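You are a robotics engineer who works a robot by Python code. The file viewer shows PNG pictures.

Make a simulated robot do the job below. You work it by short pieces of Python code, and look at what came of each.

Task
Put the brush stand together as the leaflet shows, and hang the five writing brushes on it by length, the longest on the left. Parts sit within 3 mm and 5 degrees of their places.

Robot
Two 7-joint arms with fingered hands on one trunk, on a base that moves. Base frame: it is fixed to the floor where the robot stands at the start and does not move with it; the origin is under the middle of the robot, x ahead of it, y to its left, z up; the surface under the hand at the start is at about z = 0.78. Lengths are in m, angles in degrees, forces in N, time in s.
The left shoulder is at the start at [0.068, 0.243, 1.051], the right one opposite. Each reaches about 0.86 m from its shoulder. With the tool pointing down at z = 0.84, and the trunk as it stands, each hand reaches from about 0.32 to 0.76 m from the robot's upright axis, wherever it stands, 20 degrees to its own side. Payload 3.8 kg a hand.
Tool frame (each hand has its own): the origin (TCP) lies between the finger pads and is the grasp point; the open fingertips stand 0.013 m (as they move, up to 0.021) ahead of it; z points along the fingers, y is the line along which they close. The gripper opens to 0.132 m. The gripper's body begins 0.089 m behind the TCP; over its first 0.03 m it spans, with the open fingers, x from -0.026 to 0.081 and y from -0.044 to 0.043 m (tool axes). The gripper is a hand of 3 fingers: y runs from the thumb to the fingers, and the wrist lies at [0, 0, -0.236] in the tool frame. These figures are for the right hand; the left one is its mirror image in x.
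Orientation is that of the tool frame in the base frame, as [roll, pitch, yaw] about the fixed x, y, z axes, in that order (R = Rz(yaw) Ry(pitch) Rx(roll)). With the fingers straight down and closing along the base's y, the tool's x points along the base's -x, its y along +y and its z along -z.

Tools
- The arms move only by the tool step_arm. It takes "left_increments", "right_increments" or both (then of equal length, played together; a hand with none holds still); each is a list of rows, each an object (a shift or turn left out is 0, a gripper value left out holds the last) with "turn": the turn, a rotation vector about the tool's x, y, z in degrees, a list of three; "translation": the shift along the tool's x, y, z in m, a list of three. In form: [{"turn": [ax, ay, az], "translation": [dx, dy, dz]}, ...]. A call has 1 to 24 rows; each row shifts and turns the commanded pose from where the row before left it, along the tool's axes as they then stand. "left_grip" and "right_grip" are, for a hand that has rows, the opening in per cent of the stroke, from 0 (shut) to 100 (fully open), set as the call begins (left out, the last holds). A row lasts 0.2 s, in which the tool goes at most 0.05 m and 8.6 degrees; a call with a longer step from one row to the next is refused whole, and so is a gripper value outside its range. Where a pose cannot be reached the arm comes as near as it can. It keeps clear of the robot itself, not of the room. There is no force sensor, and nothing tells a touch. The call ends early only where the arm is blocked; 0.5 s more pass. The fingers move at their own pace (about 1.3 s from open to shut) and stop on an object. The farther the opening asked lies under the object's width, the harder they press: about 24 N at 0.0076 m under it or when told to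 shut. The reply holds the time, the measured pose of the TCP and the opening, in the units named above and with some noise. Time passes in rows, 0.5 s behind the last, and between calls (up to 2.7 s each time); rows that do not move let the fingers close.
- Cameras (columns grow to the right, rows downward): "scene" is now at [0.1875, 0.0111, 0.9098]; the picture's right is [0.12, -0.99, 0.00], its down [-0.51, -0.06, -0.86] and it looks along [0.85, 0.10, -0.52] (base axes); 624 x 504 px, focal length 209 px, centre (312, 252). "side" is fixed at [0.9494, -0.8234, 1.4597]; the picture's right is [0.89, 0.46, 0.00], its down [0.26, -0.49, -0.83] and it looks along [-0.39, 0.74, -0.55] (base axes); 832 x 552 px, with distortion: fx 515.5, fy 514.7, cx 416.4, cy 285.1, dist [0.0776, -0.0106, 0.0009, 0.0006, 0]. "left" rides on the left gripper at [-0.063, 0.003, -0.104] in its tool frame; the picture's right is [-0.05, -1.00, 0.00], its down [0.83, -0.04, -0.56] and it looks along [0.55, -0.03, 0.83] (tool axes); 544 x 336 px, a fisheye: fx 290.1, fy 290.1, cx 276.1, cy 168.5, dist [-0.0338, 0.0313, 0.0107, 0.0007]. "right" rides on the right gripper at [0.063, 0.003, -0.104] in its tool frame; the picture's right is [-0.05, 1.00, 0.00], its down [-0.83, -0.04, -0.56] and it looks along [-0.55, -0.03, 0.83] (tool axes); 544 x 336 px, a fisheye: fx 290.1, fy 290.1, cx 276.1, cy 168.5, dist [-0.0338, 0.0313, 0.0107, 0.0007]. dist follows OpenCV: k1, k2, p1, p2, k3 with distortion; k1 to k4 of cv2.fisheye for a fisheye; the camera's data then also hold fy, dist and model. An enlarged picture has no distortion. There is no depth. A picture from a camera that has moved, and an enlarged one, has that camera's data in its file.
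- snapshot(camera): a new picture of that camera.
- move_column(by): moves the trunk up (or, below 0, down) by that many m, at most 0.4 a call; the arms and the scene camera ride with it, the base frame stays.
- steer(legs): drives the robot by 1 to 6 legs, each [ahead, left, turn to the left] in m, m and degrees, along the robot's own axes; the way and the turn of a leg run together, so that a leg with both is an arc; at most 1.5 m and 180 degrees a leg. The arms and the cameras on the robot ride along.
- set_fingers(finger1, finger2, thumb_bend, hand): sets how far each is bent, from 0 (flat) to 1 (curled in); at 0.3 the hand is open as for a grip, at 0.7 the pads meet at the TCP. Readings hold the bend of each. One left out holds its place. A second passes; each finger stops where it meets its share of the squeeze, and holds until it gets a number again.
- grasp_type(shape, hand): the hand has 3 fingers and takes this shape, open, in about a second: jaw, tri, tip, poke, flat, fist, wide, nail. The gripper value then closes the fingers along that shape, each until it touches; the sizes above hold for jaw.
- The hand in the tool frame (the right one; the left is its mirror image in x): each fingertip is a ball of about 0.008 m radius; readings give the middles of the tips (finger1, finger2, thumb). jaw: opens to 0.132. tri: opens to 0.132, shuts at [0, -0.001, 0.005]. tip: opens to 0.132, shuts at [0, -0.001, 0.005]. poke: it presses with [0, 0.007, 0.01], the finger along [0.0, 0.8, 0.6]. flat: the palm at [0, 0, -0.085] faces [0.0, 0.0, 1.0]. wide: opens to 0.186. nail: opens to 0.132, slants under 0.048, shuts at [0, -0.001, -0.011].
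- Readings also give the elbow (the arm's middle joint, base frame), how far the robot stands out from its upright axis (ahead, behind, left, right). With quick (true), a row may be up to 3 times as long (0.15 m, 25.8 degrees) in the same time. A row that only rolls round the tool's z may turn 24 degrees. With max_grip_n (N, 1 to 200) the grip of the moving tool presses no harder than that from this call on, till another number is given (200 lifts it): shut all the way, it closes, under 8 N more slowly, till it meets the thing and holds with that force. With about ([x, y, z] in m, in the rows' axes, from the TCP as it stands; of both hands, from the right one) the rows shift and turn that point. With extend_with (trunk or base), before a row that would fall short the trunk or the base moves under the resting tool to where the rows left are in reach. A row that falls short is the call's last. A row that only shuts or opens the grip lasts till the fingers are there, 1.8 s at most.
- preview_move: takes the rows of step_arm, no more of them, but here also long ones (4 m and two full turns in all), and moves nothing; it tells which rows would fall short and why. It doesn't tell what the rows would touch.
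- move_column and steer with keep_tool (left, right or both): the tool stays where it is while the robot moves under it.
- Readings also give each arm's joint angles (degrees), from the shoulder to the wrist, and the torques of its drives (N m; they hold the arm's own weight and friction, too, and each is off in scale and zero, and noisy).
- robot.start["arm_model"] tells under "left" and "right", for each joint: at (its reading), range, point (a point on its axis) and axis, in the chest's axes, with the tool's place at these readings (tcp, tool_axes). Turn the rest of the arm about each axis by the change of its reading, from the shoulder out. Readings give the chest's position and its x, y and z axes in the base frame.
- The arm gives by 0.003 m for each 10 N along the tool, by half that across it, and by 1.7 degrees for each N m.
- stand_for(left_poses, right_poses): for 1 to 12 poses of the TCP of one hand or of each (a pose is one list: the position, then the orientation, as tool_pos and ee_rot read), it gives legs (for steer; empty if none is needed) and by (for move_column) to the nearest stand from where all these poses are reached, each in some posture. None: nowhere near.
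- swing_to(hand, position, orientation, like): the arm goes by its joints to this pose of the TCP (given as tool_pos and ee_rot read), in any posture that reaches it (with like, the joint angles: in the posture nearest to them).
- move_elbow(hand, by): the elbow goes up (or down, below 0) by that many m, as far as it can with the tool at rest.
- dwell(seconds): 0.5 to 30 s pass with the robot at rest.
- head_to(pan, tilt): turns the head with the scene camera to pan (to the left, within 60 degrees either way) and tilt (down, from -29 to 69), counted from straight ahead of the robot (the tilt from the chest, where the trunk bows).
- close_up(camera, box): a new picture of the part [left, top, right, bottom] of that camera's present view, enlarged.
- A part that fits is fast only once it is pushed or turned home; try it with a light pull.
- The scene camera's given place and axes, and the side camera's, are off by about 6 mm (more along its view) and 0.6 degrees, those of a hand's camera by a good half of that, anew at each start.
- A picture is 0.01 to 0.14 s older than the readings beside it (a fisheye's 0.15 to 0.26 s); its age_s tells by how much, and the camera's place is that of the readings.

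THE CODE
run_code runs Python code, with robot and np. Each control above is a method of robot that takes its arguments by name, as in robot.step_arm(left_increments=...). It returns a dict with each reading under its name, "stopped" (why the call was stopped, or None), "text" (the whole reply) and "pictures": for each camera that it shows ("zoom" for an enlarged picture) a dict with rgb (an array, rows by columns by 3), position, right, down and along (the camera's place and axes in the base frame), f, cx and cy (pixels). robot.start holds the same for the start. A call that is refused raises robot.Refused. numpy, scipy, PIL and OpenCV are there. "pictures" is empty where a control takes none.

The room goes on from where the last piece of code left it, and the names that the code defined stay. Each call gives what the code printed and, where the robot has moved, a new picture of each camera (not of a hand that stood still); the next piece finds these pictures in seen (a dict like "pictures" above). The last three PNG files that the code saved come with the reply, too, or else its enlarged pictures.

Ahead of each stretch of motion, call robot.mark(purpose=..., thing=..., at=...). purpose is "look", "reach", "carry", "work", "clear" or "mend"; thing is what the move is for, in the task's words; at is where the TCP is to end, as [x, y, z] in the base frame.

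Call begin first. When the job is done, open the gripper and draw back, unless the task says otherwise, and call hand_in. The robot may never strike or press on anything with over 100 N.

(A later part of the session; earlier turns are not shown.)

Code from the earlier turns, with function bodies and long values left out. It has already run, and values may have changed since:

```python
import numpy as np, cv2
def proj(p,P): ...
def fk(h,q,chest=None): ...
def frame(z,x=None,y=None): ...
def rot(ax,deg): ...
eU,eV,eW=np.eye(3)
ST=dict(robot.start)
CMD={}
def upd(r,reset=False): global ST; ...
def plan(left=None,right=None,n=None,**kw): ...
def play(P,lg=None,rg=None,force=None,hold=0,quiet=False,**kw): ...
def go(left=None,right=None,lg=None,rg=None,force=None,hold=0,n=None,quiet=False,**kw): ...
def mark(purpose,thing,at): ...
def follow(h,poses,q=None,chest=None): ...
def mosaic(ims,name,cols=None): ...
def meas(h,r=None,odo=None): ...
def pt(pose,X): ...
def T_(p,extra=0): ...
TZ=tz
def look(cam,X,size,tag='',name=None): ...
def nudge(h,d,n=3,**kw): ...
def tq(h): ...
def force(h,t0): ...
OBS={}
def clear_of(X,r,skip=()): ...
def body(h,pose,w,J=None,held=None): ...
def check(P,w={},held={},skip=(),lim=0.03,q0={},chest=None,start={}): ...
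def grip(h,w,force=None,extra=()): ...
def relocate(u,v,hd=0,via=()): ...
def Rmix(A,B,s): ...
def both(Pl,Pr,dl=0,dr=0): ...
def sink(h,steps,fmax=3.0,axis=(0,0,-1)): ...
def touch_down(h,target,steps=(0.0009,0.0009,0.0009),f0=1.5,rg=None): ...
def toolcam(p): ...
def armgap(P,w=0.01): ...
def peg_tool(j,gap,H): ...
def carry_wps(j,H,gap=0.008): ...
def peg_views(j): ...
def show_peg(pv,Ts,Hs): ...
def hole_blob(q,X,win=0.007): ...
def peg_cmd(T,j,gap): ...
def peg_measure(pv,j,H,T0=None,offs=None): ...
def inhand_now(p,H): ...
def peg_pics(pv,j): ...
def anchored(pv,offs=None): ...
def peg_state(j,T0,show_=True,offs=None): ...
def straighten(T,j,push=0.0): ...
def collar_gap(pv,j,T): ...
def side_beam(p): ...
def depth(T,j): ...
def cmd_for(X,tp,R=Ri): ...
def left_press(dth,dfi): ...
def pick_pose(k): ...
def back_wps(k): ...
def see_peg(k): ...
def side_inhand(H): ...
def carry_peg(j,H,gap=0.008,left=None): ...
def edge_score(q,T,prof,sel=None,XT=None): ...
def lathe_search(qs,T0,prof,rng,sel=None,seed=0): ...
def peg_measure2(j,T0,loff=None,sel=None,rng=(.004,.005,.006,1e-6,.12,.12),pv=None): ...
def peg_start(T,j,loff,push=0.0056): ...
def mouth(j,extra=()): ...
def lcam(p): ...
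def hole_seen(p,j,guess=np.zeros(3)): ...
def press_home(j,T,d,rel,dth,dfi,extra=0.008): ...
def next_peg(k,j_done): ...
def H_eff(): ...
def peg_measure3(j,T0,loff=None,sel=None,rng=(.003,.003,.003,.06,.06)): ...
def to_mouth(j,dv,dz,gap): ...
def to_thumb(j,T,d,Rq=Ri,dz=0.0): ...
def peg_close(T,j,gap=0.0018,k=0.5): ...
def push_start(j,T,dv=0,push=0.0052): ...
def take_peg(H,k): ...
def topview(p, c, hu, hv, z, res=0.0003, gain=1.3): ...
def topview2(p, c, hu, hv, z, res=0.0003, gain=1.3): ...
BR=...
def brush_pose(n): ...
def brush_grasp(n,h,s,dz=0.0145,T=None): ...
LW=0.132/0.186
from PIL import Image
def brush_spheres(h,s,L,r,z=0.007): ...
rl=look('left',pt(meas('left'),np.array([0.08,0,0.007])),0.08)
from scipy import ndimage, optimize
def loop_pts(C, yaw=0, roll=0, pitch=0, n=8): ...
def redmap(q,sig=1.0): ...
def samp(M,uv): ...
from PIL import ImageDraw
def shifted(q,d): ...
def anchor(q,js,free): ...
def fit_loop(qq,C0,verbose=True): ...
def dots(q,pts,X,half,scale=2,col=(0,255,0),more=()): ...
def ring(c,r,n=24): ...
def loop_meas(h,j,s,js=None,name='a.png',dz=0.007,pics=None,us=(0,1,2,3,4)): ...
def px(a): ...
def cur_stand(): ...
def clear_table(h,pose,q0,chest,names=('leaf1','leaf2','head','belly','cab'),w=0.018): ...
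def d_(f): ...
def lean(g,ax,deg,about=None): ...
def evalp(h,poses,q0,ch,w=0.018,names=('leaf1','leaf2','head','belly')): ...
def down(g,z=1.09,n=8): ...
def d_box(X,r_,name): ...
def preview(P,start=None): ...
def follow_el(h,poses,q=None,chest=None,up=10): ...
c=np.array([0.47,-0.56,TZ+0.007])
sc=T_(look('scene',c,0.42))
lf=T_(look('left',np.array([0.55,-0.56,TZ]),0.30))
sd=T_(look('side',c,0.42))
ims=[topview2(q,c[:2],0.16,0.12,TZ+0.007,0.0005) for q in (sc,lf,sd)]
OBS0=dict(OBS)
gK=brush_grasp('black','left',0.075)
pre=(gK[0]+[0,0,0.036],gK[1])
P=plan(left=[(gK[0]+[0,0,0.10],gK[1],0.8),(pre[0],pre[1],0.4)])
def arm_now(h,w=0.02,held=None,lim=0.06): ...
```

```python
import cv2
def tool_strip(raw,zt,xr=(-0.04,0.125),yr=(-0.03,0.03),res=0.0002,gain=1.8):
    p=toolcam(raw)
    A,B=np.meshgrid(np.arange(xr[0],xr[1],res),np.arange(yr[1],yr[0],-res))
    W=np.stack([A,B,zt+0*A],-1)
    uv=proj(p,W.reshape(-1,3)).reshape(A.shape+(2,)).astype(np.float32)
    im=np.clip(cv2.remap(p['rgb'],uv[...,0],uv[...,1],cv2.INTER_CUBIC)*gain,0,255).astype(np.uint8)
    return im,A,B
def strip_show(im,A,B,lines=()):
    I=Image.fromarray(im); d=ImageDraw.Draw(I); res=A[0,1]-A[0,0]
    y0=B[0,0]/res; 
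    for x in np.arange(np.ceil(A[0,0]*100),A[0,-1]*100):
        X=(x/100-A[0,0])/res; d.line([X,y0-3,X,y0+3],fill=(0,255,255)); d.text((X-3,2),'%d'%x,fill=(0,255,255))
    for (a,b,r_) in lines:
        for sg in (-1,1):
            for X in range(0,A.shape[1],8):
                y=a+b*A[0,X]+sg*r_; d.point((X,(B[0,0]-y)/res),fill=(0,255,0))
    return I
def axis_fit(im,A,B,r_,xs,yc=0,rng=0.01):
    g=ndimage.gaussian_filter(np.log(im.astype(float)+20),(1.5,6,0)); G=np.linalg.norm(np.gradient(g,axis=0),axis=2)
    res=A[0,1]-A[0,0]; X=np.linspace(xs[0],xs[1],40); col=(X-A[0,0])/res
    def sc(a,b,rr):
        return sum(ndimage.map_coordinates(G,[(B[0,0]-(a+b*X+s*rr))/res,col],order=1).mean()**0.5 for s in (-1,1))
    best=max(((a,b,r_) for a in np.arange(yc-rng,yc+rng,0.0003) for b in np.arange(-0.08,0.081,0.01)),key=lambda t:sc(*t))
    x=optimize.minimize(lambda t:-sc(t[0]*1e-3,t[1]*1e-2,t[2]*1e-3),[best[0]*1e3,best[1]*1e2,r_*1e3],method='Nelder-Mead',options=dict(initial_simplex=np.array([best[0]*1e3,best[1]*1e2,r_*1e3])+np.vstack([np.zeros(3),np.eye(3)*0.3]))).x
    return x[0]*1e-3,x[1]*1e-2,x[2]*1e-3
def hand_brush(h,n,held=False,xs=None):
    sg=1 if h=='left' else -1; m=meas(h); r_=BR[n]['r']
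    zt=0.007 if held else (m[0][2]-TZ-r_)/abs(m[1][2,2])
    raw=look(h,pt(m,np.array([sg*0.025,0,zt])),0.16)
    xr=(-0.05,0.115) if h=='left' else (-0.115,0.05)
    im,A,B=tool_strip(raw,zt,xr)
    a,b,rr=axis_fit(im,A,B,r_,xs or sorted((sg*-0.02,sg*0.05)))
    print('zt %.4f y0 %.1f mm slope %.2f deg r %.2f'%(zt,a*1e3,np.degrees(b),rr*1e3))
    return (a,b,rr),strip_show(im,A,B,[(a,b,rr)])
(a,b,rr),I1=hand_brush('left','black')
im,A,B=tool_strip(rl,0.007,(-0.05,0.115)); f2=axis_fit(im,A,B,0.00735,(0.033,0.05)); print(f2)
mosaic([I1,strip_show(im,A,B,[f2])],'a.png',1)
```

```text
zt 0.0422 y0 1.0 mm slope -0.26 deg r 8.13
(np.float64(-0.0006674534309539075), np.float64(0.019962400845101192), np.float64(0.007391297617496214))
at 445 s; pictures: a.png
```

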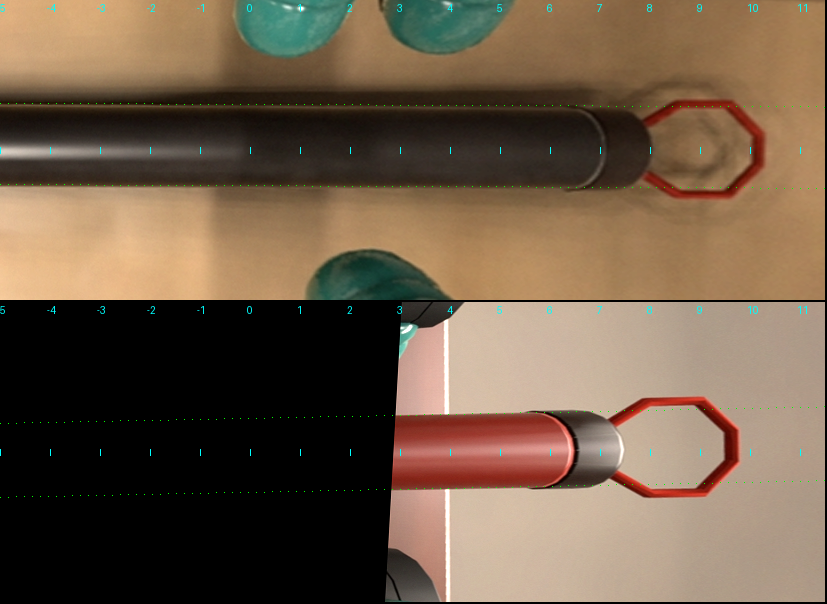

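```python
print(d_(touch_down)); print(); print(d_(sink)); print(); print(d_(force)); print(); print(d_(tq)); print(d_(nudge))
ms=[]
for i in range(6):
    upd(robot.snapshot(camera='left')); ms.append(meas('left')[0])
print(np.mean(ms,0),np.std(ms,0),CMD['left'][0])
```

```text
tq + NULL h CALL S:t0 go + NULL () BUILD_ h, target 0 BINARY target 1 BINARY 0.2 BUILD_ BUILD_ BUILD_ 'quiet' True BUILD_ rg to L1 BUILD_ h 'right' bool(==) to L2 'rg' 'lg' rg BUILD_ CALL_F force + NULL h, t0 CALL S:f print + NULL round + NULL meas + NULL h CALL 0 BINARY 2 BINARY 4 CALL f CALL steps S:s f 2 BINARY f0 bool(<) to L6 None nudge + NULL h 0 0 s BUILD_ 1 True ('quiet',) CALL_K force + NULL h, t0 CALL S:f print + NULL round + NULL meas + NULL h CALL 0 BINARY 2 BINARY 4 CALL f CALL None

tq + NULL h CALL S:t0 np array + NULL|self axis float CALL S:ax 0 S:tot steps S:s nudge + NULL h, ax s * 2 True ('quiet',) CALL_K tot, s += S:tot force + NULL h, t0 CALL S:f print + NULL 'down' round + NULL tot 1000 * 1 CALL 'force' f CALL f, ax @ fmax bool(>) to L2 tot, f BUILD_ RETURN tot f BUILD_ RETURN

1 np array + NULL|self BUILD_ (0.6, 0.6, 0.4, 0.4, 0.12, 0.12, 0.1) CALL / S:w jac + NULL h CALL S:J np linalg lstsq + NULL|self J None 3 BINARY T w None None BUILD_ None BUILD_ BINARY * tq + NULL h CALL t0 - w * None ('rcond',) CALL_K 0 BINARY round + NULL|self 1 CALL RETURN

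np array + NULL|self ST h '_joint torques' + BINARY CALL RETURN
CMD h BINARY UNPACK S:p, R go + NULL () BUILD_ h, p np array + NULL|self d float CALL + R BUILD_ BUILD_ BUILD_ 'n' n BUILD_ kw CALL_F RETURN
[ 0.4985 -0.6299  0.8299] [0. 0. 0.] [ 0.4976 -0.6336  0.8303]
at 445 s; pictures: none, as the robot has not moved
```

```python
t=np.array([0.4976,-0.6324,0.7953])
mark('reach','black brush',t)
touch_down('left',(t,gK[1]),steps=(0.0008,),f0=0.8,rg=0.024*LW)
print(meas('left')[0],ST['left_fingertips'])
(a,b,rr),I1=hand_brush('left','black',xs=(0.025,0.06))
z=look('side',np.array([0.4976,-0.635,0.80]),0.1)
mosaic([I1,Image.fromarray(np.clip(z['rgb']*1.5,0,255).astype(np.uint8))],'a.png',2); arm_now('left')
```

```text
0.7942 [ 0.2 -0.1 -1.9]
[ 0.4964 -0.6323  0.7942] [[-0.0124, 0.0201, 0.0057], [0.0117, 0.0202, 0.0049], [-0.0002, -0.0208, 0.0031]]
zt 0.0065 y0 -0.1 mm slope -0.36 deg r 8.08
left elbow [ 0.572 -0.37   1.155] {'table': 0, 'leaf1': 43}
at 446 s; pictures: scene, left, side, a.png
```

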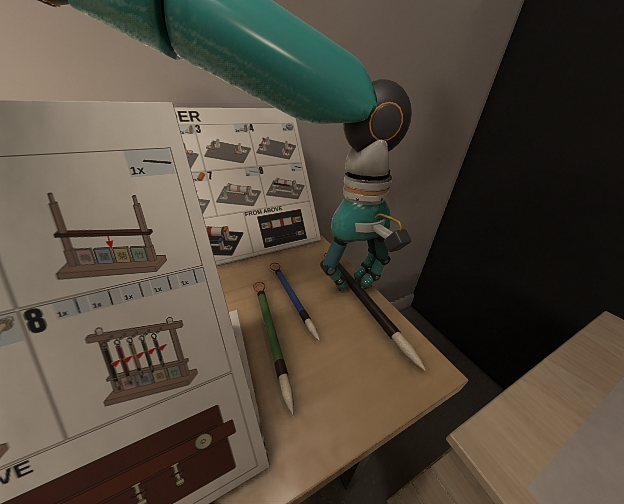

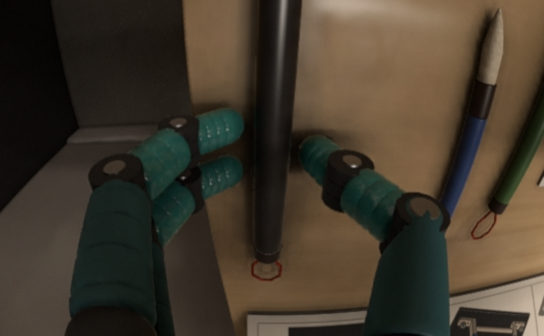

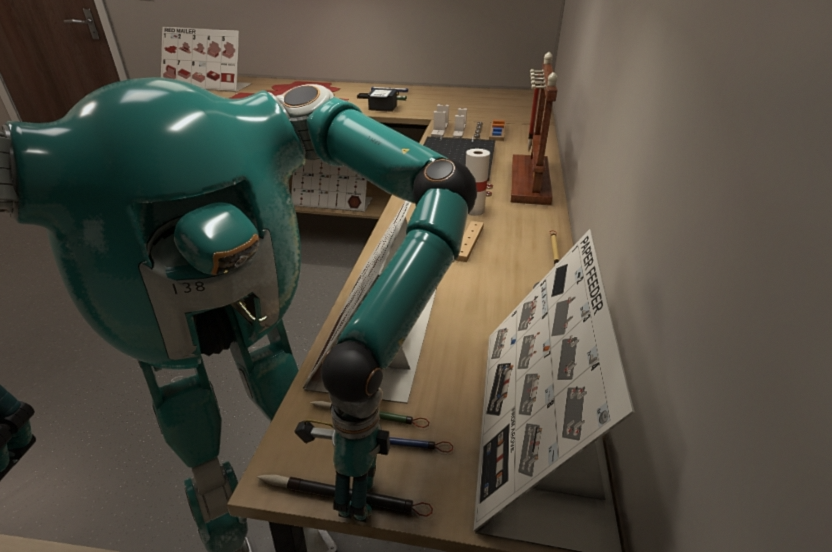

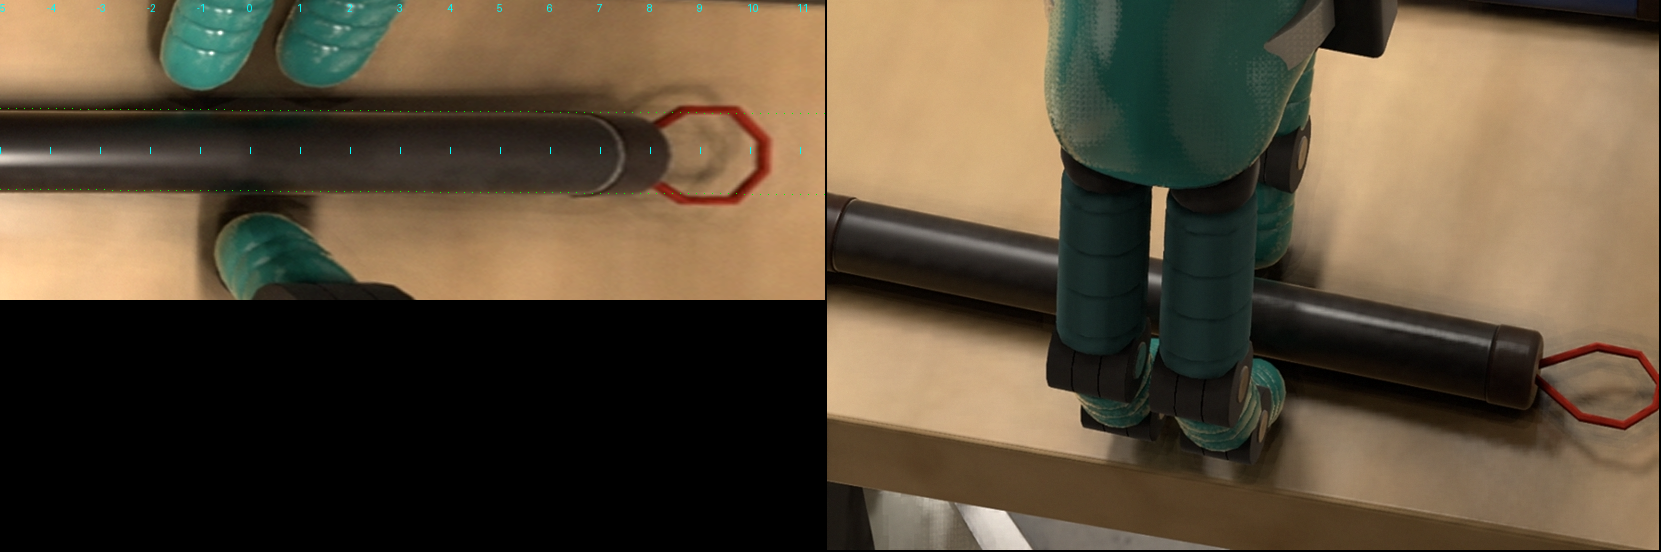

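```python
r=grip('left',0.0,force=11,extra=[0,0])
print(ST['left_fingertips'],ST['left_gripper_width'])
(a,b,rr),I1=hand_brush('left','black',xs=(0.025,0.06))
I1.save('a.png')
```

```text
left p [ 0.4967 -0.6321  0.7942] err mm [-0.9  0.3 -1.1] deg [-0.01 -0.1  -0.1 ] w 0.0126 q [ 91  33 -96  81  90 -66  19] elb [ 0.57 -0.37  1.15]
[[-0.0122, 0.0133, 0.0046], [0.0117, 0.0138, 0.0049], [0.0001, -0.0136, 0.0044]] 0.0126
zt 0.0065 y0 0.5 mm slope -0.00 deg r 8.10
at 448 s; pictures: scene, left, side, a.png
```

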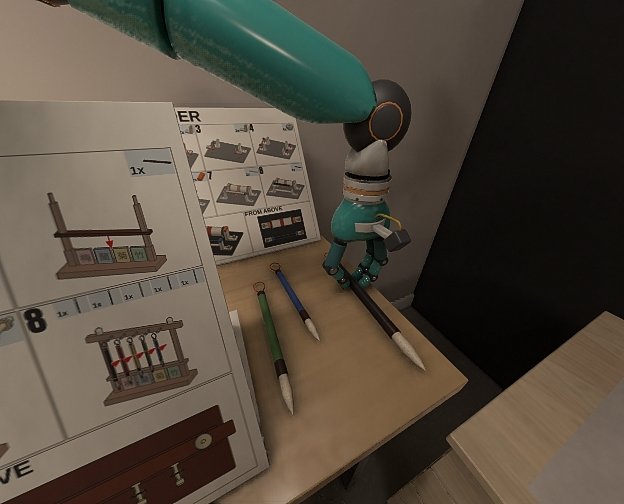

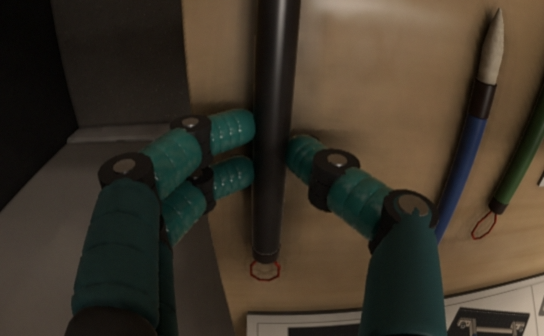

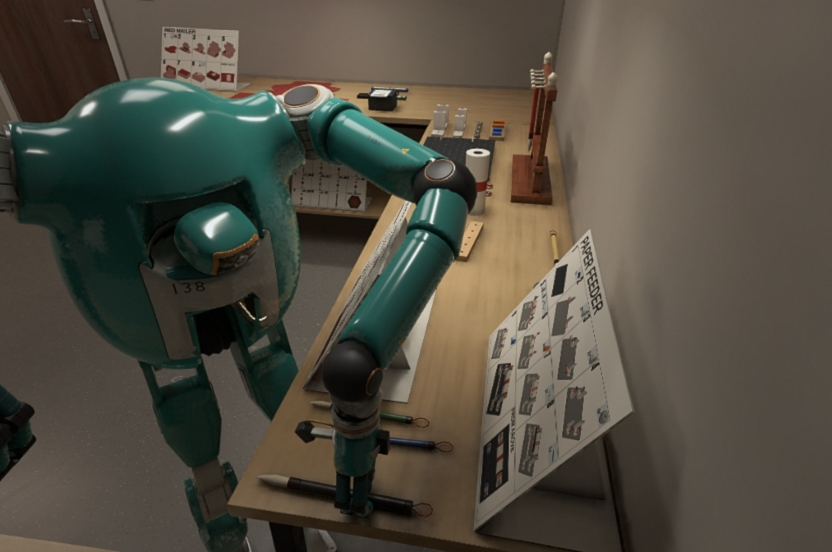

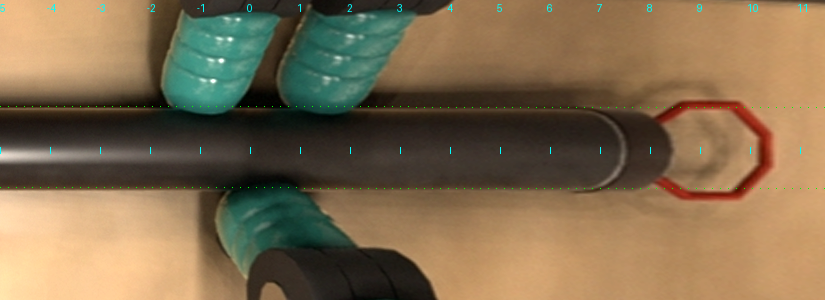

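```python
cn=np.array([0.491,-0.437,1.045])
z1=T_(look('scene',cn,0.08)); z2=T_(look('scene',np.array([0.339,-0.437,0.782]),0.08))
lfp=np.array([[0.491,-0.437,1.045],[0.339,-0.437,0.781]])
mosaic([dots(z1,lfp,cn,200,1,col=(0,255,0)),dots(z2,lfp,lfp[1],200,1)],'a.png',2)
print(proj(z1,lfp[:1]),proj(z2,lfp[1:]),z1['f'],z2['f'],z1['position'])
hsK=brush_spheres('left',0.070,0.237,0.0079)
gG=lean(brush_grasp('green','right',0.042),eU,4); print(gG)
pL,RL=CMD['left']; pR,RR=CMD['right']
Ltr=np.array([0.60,-0.30,1.125])
Pl=plan(left=[(pL+[0,0,0.02],RL,0.15),(np.array([0.505,-0.63,1.07]),RL,0.9),(np.array([0.54,-0.54,1.125]),RL,0.9),(Ltr,RL,0.9)])['left']
preG=gG[0]-gG[1][:,2]*0.038
Pr=plan(right=[(np.array([0.42,-0.66,0.97]),Rmix(RR,gG[1],0.8),0.9),(np.array([0.495,-0.53,0.88]),gG[1],0.8),(preG,gG[1],0.4)])['right']
P=both(Pl,Pr,0,9); print(len(Pl),len(Pr),len(P['left']))
q=check(P,{'left':0.012,'right':0.025},held={'left':hsK},lim=0.05)
```

```text
[[310.216  252.0573]] [[312.0749 288.4314]] 966.9 1019.4 [ 0.2767 -0.448   1.0385]
(array([ 0.5021, -0.4796,  0.7942]), array([[-0.9972,  0.0743,  0.    ],
       [ 0.0741,  0.9948,  0.0698],
       [ 0.0052,  0.0696, -0.9976]]))
19 19 28
left 28 rows; ik err 0.0 q end [112. 106. -79. 121. 117. -99.  -6.] J5 90.0 117.0 J6 -99.0 -66.0 J7 -6.0 20.0 {'table': (2, 0), 'leaf1': (45, 0)}
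right 28 rows; ik err 0.0 q end [104.   4. -96.  69. 101. -65. -48.] J5 101.0 115.0 J6 -88.0 -65.0 J7 -50.0 -10.0 {'table': (36, 27), 'leaf1': (18, 27), 'belly': (49, 27)}
at 448 s; pictures: a.png
```

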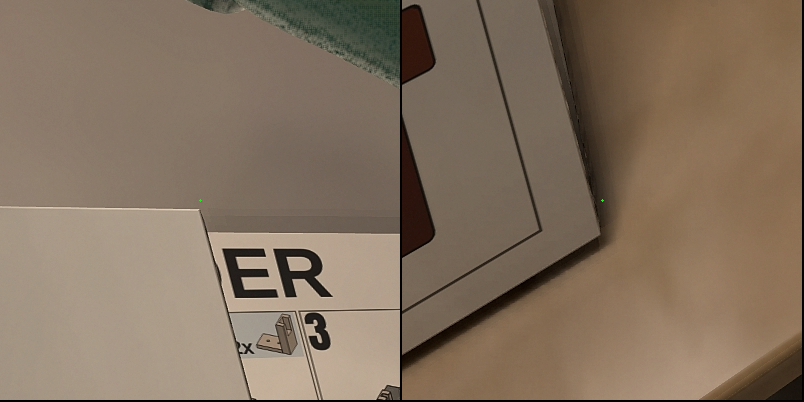

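```python
Ltr=np.array([0.655,-0.34,1.125])
Pl=plan(left=[(pL+[0,0,0.02],RL,0.15),(np.array([0.51,-0.63,1.07]),RL,0.9),(np.array([0.56,-0.55,1.125]),RL,0.9),(Ltr,RL,0.9)])['left']
P=both(Pl,Pr,0,9)
q=check(P,{'left':0.012,'right':0.025},held={'left':hsK},lim=0.05)
def gap2(P,w,held):
    fl={h:follow(h,P[h]) for h in P}; out=[]
    for i in range(len(P['left'])):
        B_={h:body(h,P[h][i],w[h],fl[h][i][3],held.get(h)) for h in P}
        (X,r1),(Y,r2)=B_['left'],B_['right']
        out.append((np.linalg.norm(X[:,None]-Y[None],axis=2)-r1[:,None]-r2[None]).min())
    return int(min(out)*1e3),int(np.argmin(out))
g=gap2(P,{'left':0.012,'right':0.025},{'left':hsK}); print('gap',g)
assert g[0]>40
Pa={h:P[h][:9] for h in P}; Pb={h:P[h][9:] for h in P}
mark('carry','black brush',Ltr)
r=play({'left':Pa['left']},quiet=True); print(ST['left_gripper_width'])
assert ST['left_gripper_width']>0.010
mark('reach','green brush',gG[0])
r=play(Pb,rg=0.022)
arm_now('right'); print(ST['left_fingertips'],ST['right_fingertips'],ST['right_shape'])
```

```text
left 28 rows; ik err 0.0 q end [110.  97. -81. 107. 113. -99. -12.] J5 90.0 113.0 J6 -99.0 -66.0 J7 -12.0 20.0 {'table': (2, 0), 'leaf1': (45, 0)}
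right 28 rows; ik err 0.0 q end [104.   4. -96.  69. 101. -65. -48.] J5 101.0 115.0 J6 -88.0 -65.0 J7 -50.0 -10.0 {'table': (36, 27), 'leaf1': (18, 27), 'belly': (49, 27)}
gap (126, 27)
0.0126
left p [ 0.6547 -0.3372  1.1256] err mm [-0.3  2.8  0.6] deg [-0.01 -0.2  -0.1 ] w 0.0121 q [ 109   97  -79  108  112 -100  -12] elb [ 0.58 -0.05  1.3 ]
right p [ 0.5023 -0.4791  0.831 ] err mm [ 0.2  3.1 -1.1] deg [-0.09  0.01 -0.02] w 0.0221 q [104   4 -96  69 101 -66 -47] elb [ 0.27 -0.65  1.18]
right elbow [ 0.269 -0.649  1.174] {'table': 35, 'leaf1': 15, 'belly': 47}
[[-0.0122, 0.0133, 0.0046], [0.0117, 0.0138, 0.0049], [0.0001, -0.0136, 0.0044]] [[0.0118, 0.0196, 0.0052], [-0.0119, 0.0197, 0.0053], [0.0001, -0.02, 0.0043]] jaw
at 455 s; pictures: scene, right, left, side
```

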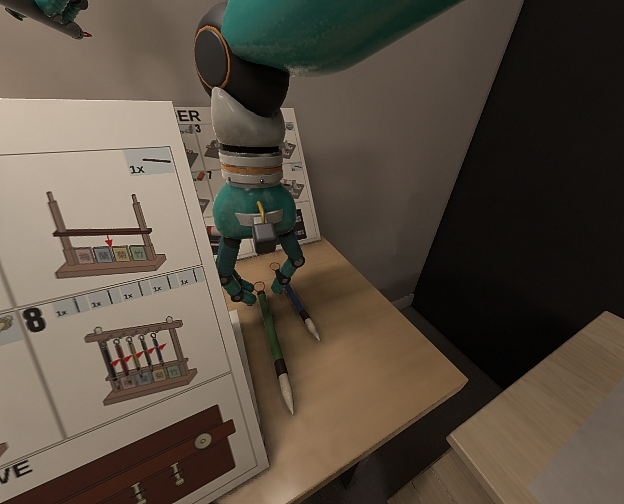

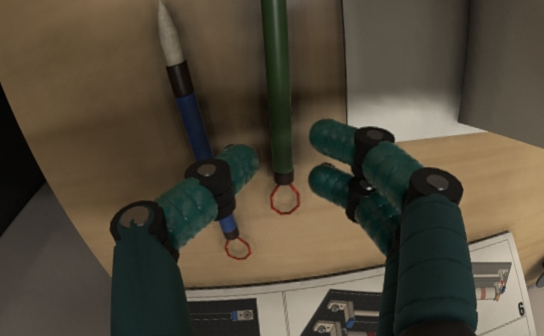

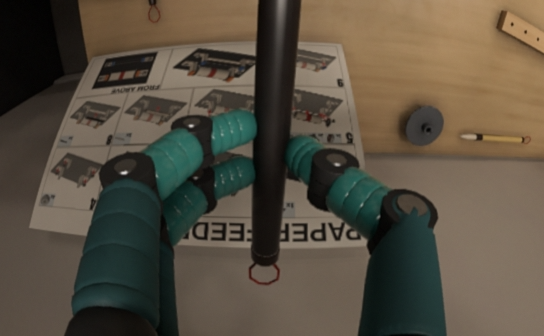

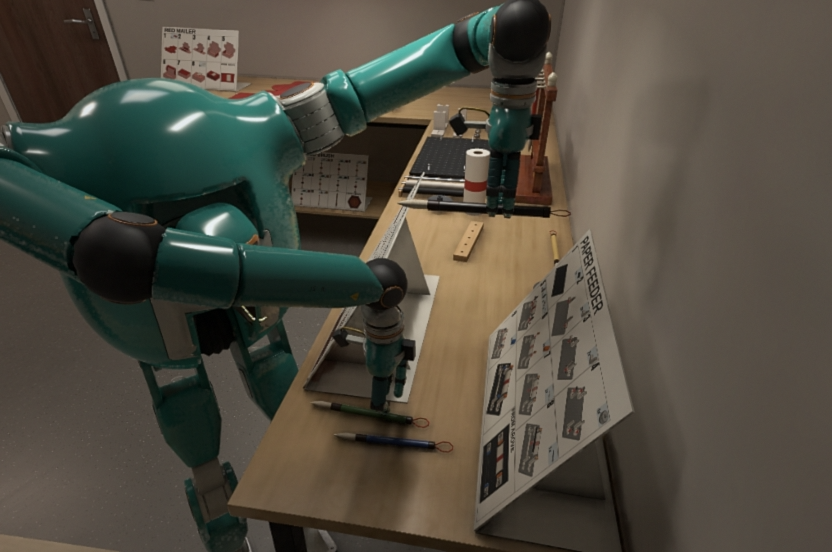

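```python
(a,b,rr),I1=hand_brush('right','green',xs=(-0.02,0.04))
z=look('scene',np.array([0.495,-0.47,1.0]),0.22)
mosaic([I1,Image.fromarray(np.clip(z['rgb']*1.5,0,255).astype(np.uint8))],'a.png',2)
m=meas('right'); zt=(m[0][2]-TZ-0.0062)/abs(m[1][2,2]); print(pt(m,np.array([0,a,zt])), pt(gG,np.array([0,0,0.008])), CMD['right'][0], m[0])
```

```text
zt 0.0452 y0 -0.9 mm slope 0.00 deg r 6.10
[ 0.5023 -0.4769  0.7859] [ 0.5021 -0.479   0.7863] [ 0.5021 -0.4822  0.8321] [ 0.5023 -0.4791  0.831 ]
at 455 s; pictures: a.png
```

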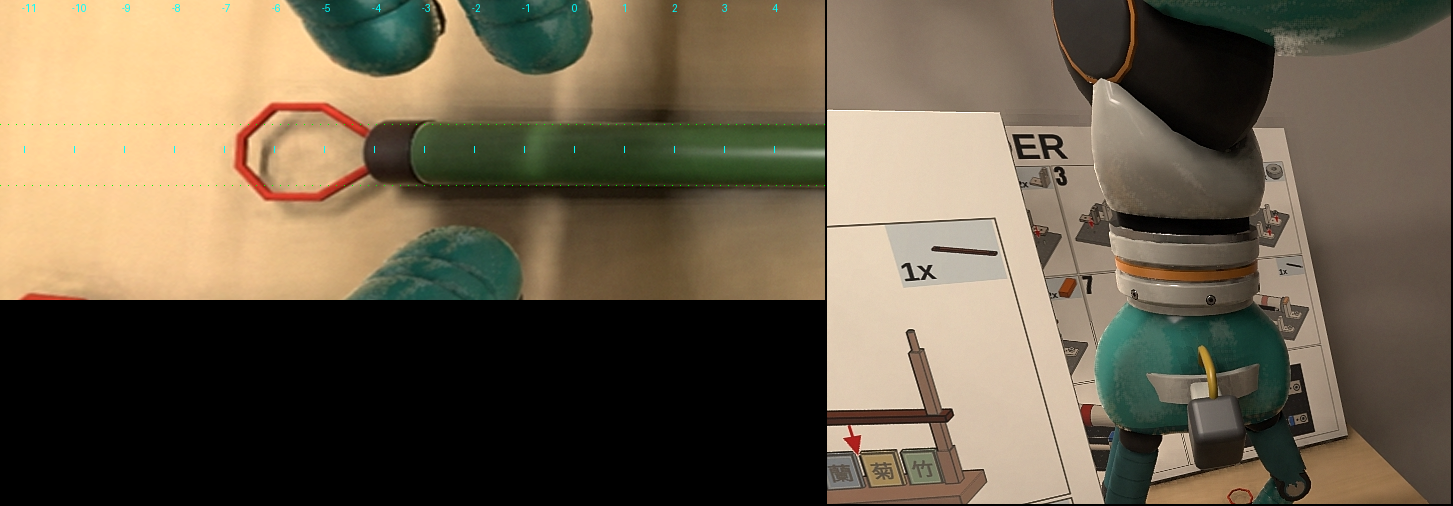

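```python
t=np.array([0.5010,-0.4778,0.7950])
mark('reach','green brush',t)
touch_down('right',(t,gG[1]),steps=(0.0008,0.0008),f0=1.2,rg=0.019)
print(meas('right')[0],CMD['right'][0],ST['right_fingertips'])
(a,b,rr),I1=hand_brush('right','green',xs=(0.02,0.045))
z=look('scene',np.array([0.4976,-0.478,0.80]),0.1); z2=look('scene',np.array([0.495,-0.47,1.03]),0.16)
mosaic([I1,Image.fromarray(np.clip(z['rgb']*1.5,0,255).astype(np.uint8)),Image.fromarray(np.clip(z2['rgb']*1.5,0,255).astype(np.uint8))],'a.png',3); arm_now('right')
```

```text
0.7955 [-1.1  1.5 -3.9]
[ 0.5034 -0.4753  0.7955] [ 0.501  -0.4778  0.795 ] [[0.0119, 0.0172, 0.0061], [-0.0118, 0.0172, 0.0058], [0.0003, -0.0187, 0.004]]
zt 0.0096 y0 -4.0 mm slope 1.08 deg r 6.02
right elbow [ 0.271 -0.636  1.152] {'table': 0, 'leaf1': 17, 'head': 55, 'belly': 34}
at 456 s; pictures: scene, right, side
```

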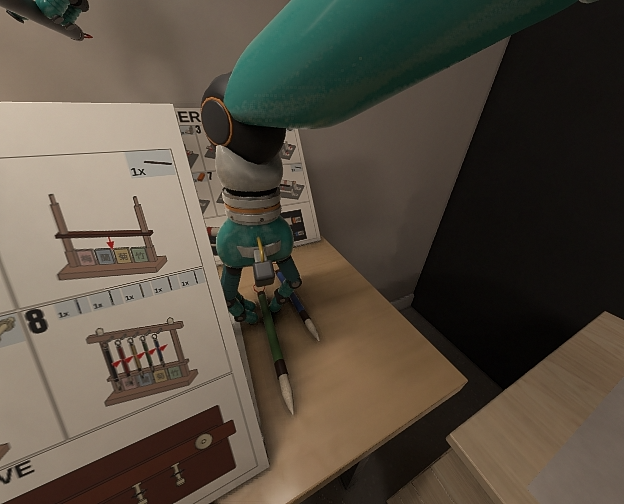

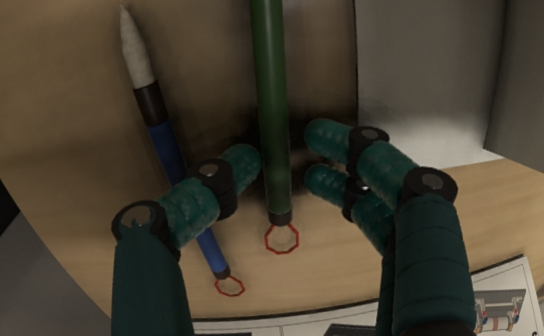

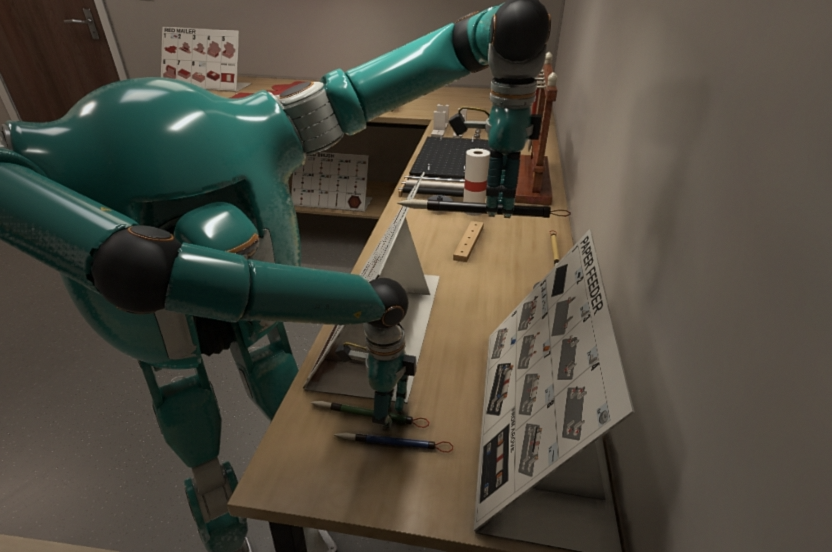

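```python
mosaic([I1,Image.fromarray(np.clip(z['rgb']*1.5,0,255).astype(np.uint8))],'a.png',2)
```

```text
at 456 s; pictures: a.png
```

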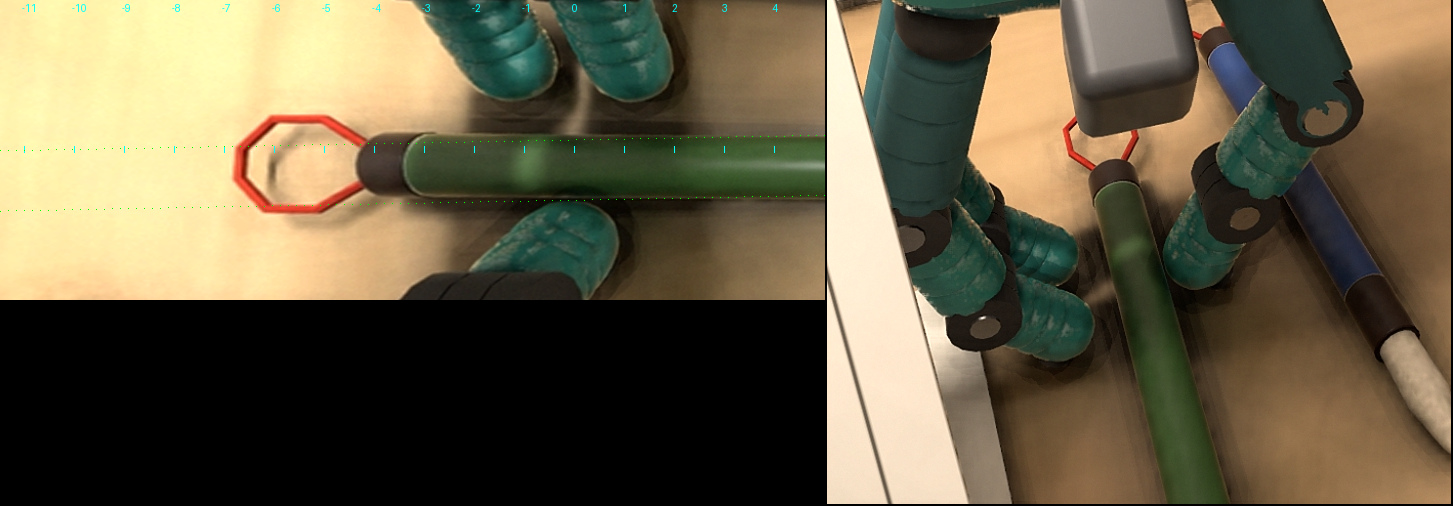

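```python
t0=tq('right')
nudge('right',[0,-0.0022,0.0],2)
print(force('right',t0),ST['right_fingertips'])
(a,b,rr),I1=hand_brush('right','green',xs=(-0.03,0.045))
z=look('scene',np.array([0.4976,-0.478,0.80]),0.1)
mosaic([I1,Image.fromarray(np.clip(z['rgb']*1.5,0,255).astype(np.uint8))],'a.png',2)
```

```text
right p [ 0.5026 -0.4766  0.7948] err mm [ 1.6  3.4 -0.2] deg [-0.2  -0.08 -0.02] w 0.0181 q [100   1 -99  66  99 -63 -48] elb [ 0.27 -0.64  1.15]
[ 0.1 -1.9  0.8] [[0.0119, 0.0172, 0.0061], [-0.0118, 0.0172, 0.0058], [0.0002, -0.0173, 0.0038]]
zt 0.0089 y0 -1.9 mm slope -0.00 deg r 6.10
at 457 s; pictures: scene, side, a.png
```

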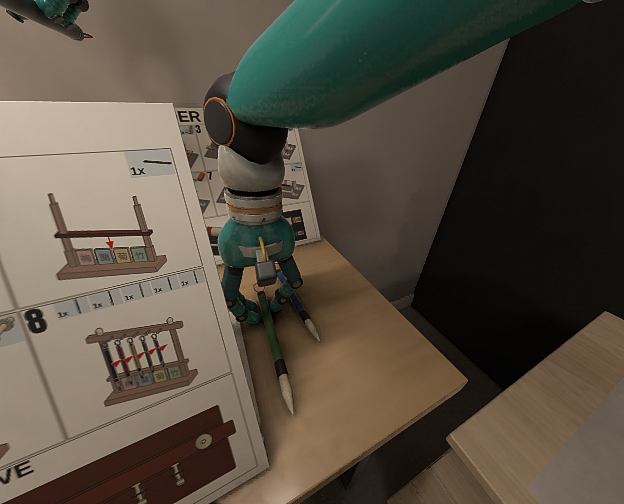

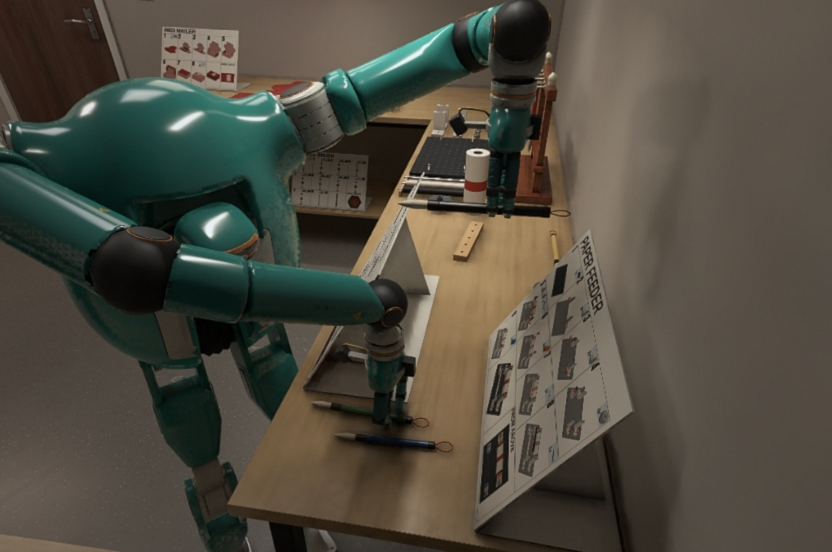

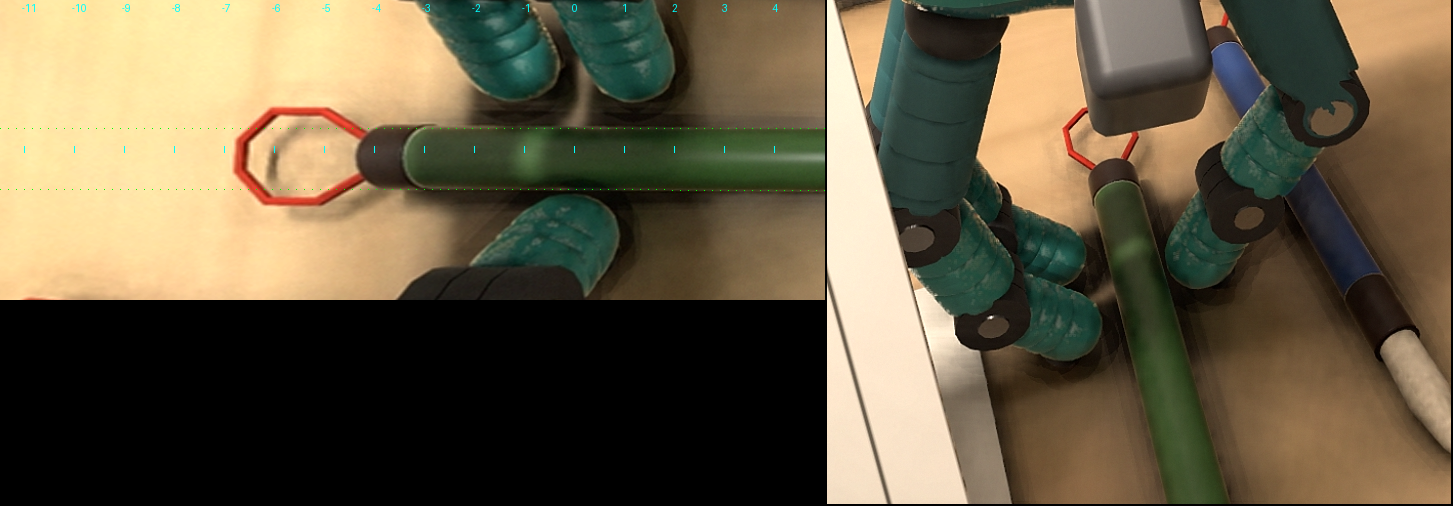

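```python
r=grip('right',0.0,force=10,extra=[0,0])
print(ST['right_fingertips'],ST['right_gripper_width'],ST['left_gripper_width'])
(a,b,rr),I1=hand_brush('right','green',xs=(0.022,0.048))
z=look('scene',np.array([0.51,-0.478,0.80]),0.1)
mosaic([I1,Image.fromarray(np.clip(z['rgb']*1.5,0,255).astype(np.uint8))],'a.png',2)
```

```text
right p [ 0.5007 -0.4765  0.7961] err mm [-0.3  3.5  1.1] deg [-0.19  0.02 -0.02] w 0.0078 q [100   1 -99  66  99 -63 -48] elb [ 0.27 -0.64  1.15]
[[0.013, 0.0113, 0.0056], [-0.0111, 0.0111, 0.0051], [-0.0003, -0.0126, 0.004]] 0.0078 0.0121
zt 0.0102 y0 -0.4 mm slope -0.72 deg r 6.07
at 458 s; pictures: scene, right, side, a.png
```

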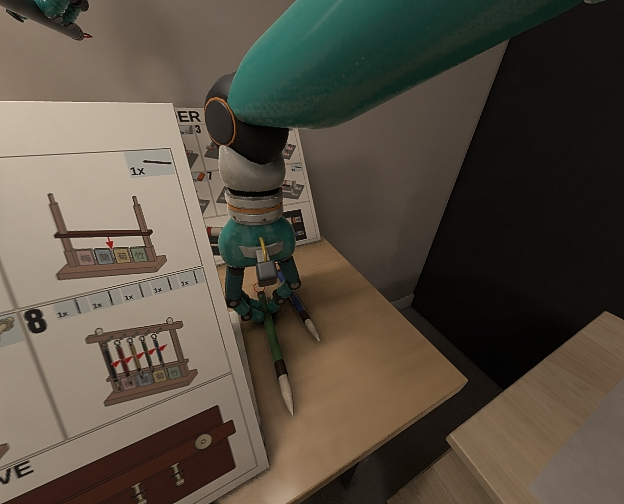

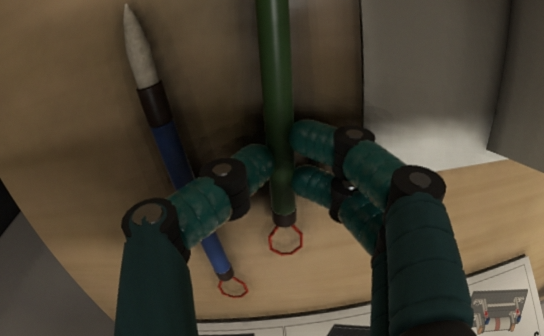

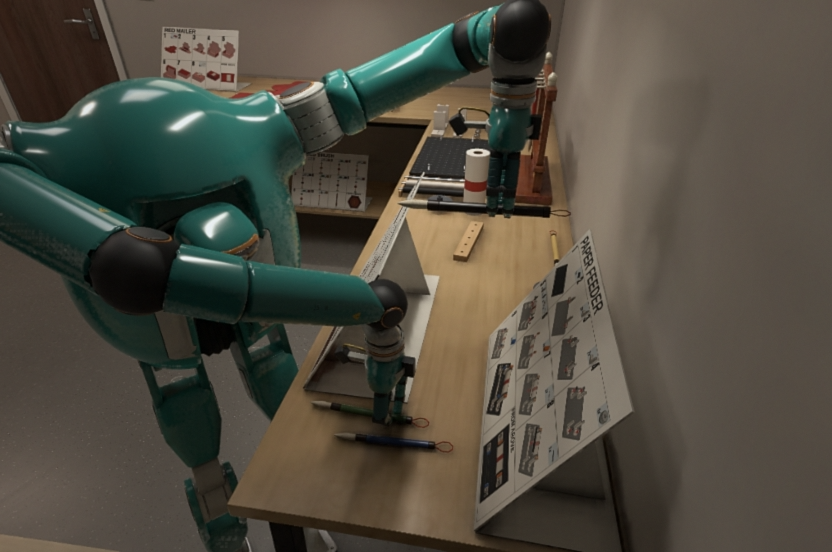

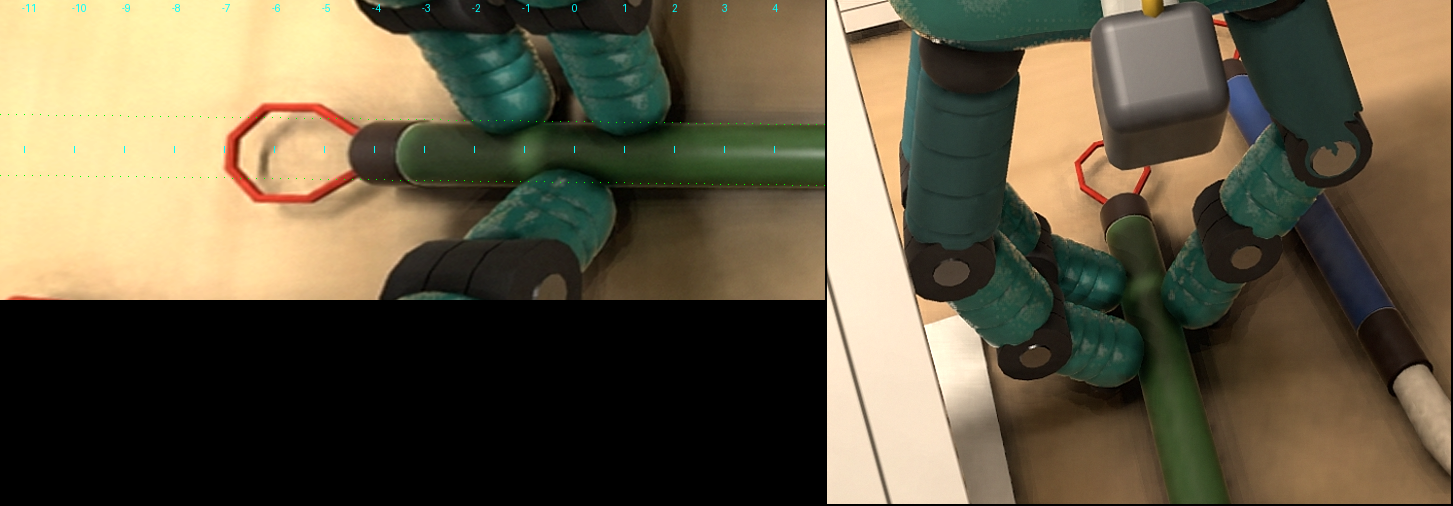

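```python
pR,RR=CMD['right']
t=pR+np.array([0,-0.008,0.04])
mark('carry','green brush',t)
r=go(right=[(pR+[0,-0.001,0.015],RR,0.12),(t,RR,0.25)])
print(ST['right_fingertips'],ST['right_gripper_width'])
raw=look('right',pt(meas('right'),np.array([-0.025,0,0.01])),0.16)
im,A,B=tool_strip(raw,0.0102,(-0.115,0.05)); I1=strip_show(im,A,B)
z=look('side',np.array([0.48,-0.485,0.84]),0.2)
mosaic([I1,Image.fromarray(np.clip(z['rgb']*1.5,0,255).astype(np.uint8))],'a.png',2)
```

```text
right p [ 0.5016 -0.4854  0.8341] err mm [ 0.6  2.6 -0.9] deg [-0.1  -0.09 -0.02] w 0.0076 q [103   5 -96  70 100 -66 -48] elb [ 0.27 -0.65  1.18]
[[0.013, 0.0113, 0.0056], [-0.0111, 0.0111, 0.0051], [-0.0003, -0.0126, 0.004]] 0.0076
at 460 s; pictures: scene, right, side, a.png
```

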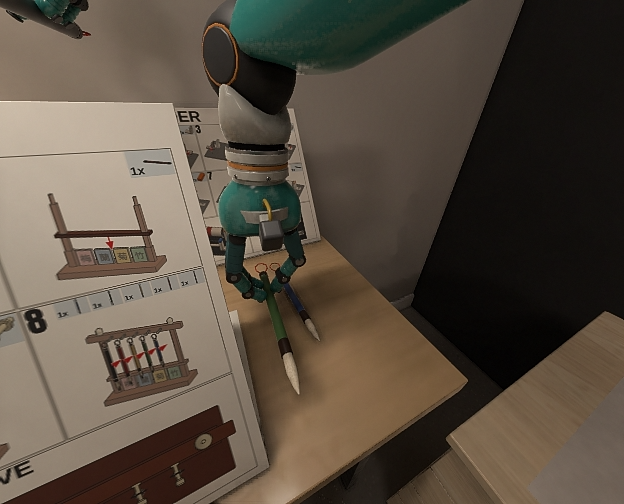

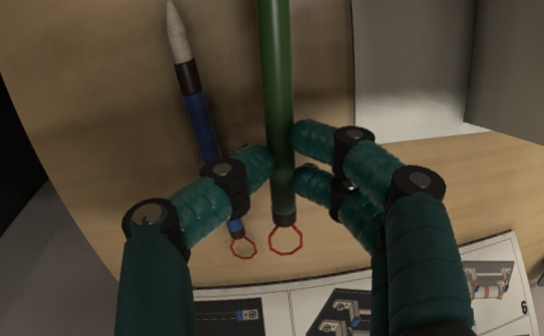

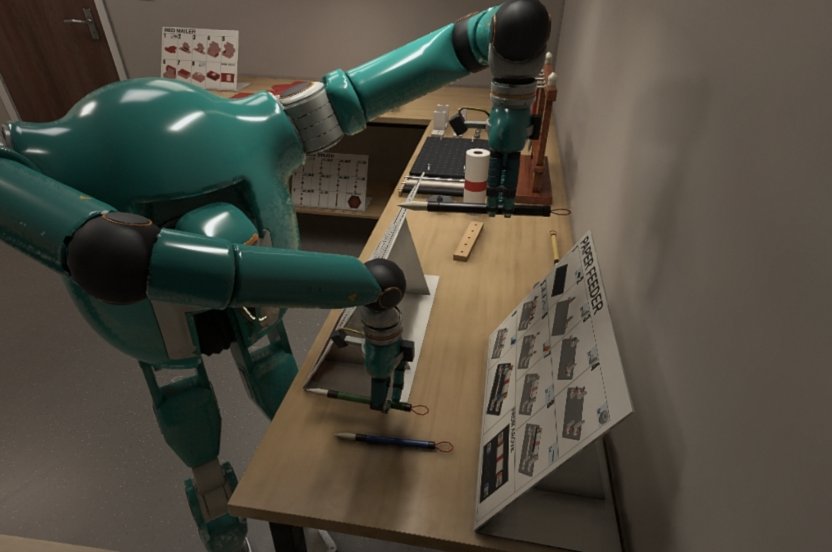

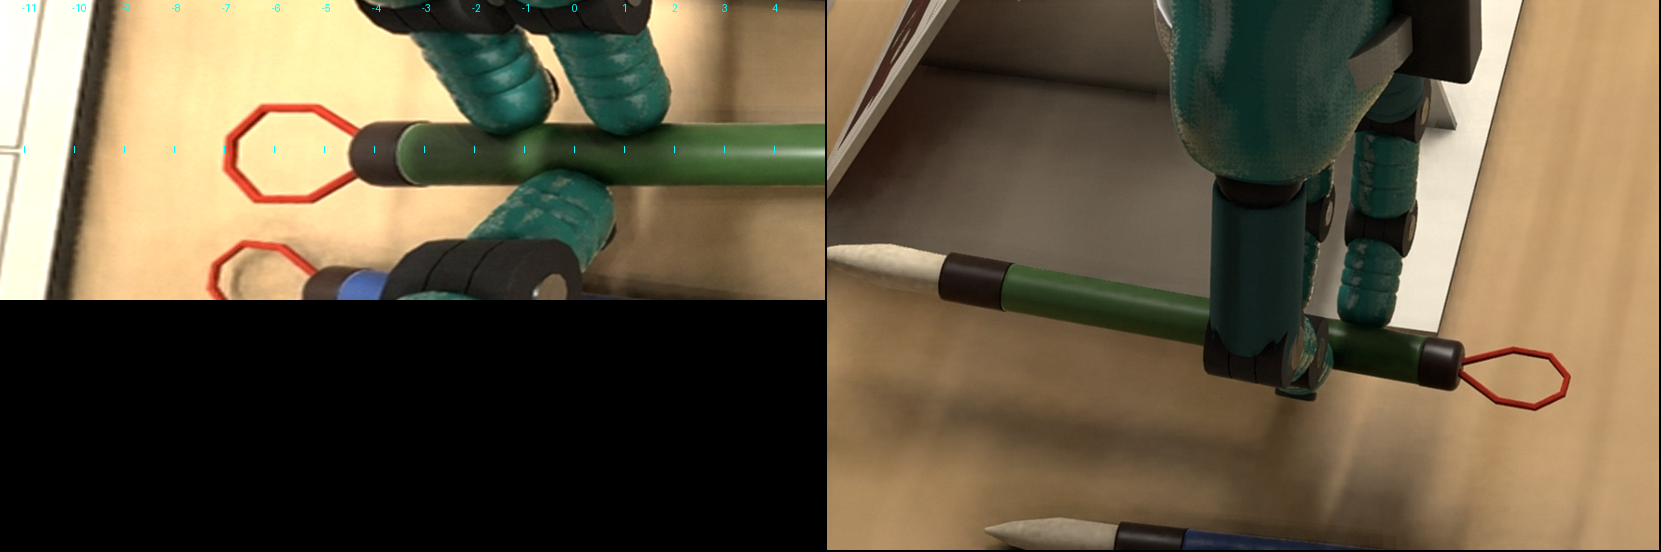

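```python
hsG=brush_spheres('right',0.040,0.183,0.0062,0.010)
pR,RR=CMD['right']
Rtr=frame(-eW,x=rot(eW,-45)@(-eU))
wps=[(np.array([0.495,-0.545,0.89]),RR,0.6),(np.array([0.45,-0.66,1.06]),Rmix(RR,Rtr,0.7),0.8),(np.array([0.435,-0.68,1.125]),Rtr,0.7)]
P=plan(right=wps); q=check(P,{'right':0.008},held={'right':hsG},lim=0.06)
mark('carry','green brush',wps[-1][0])
r=play(P)
print(ST['right_fingertips'],ST['right_gripper_width'],ST['left_gripper_width'])
raw=look('right',pt(meas('right'),np.array([-0.025,0,0.01])),0.16)
im,A,B=tool_strip(raw,0.0102,(-0.115,0.05)); I2=strip_show(im,A,B)
raw=look('left',pt(meas('left'),np.array([0.025,0,0.01])),0.16)
im,A,B=tool_strip(raw,0.0065,(-0.05,0.115)); I3=strip_show(im,A,B)
mosaic([I1,I2,I3],'a.png',1)
```

```text
right 12 rows; ik err 0.0 q end [124.  40. -89.  79. 119. -90. -27.] J5 101.0 119.0 J6 -90.0 -67.0 J7 -52.0 -27.0 {'table': (46, 0), 'leaf1': (34, 0), 'belly': (56, 0)}
right p [ 0.4344 -0.6764  1.1223] err mm [-0.6  3.6 -2.7] deg [-0.21 -0.07 -0.17] w 0.0075 q [125  40 -89  80 119 -89 -26] elb [ 0.14 -0.75  1.35]
[[0.013, 0.0113, 0.0056], [-0.0111, 0.0111, 0.0051], [-0.0003, -0.0126, 0.004]] 0.0075 0.0122
at 463 s; pictures: scene, right, side, a.png
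```

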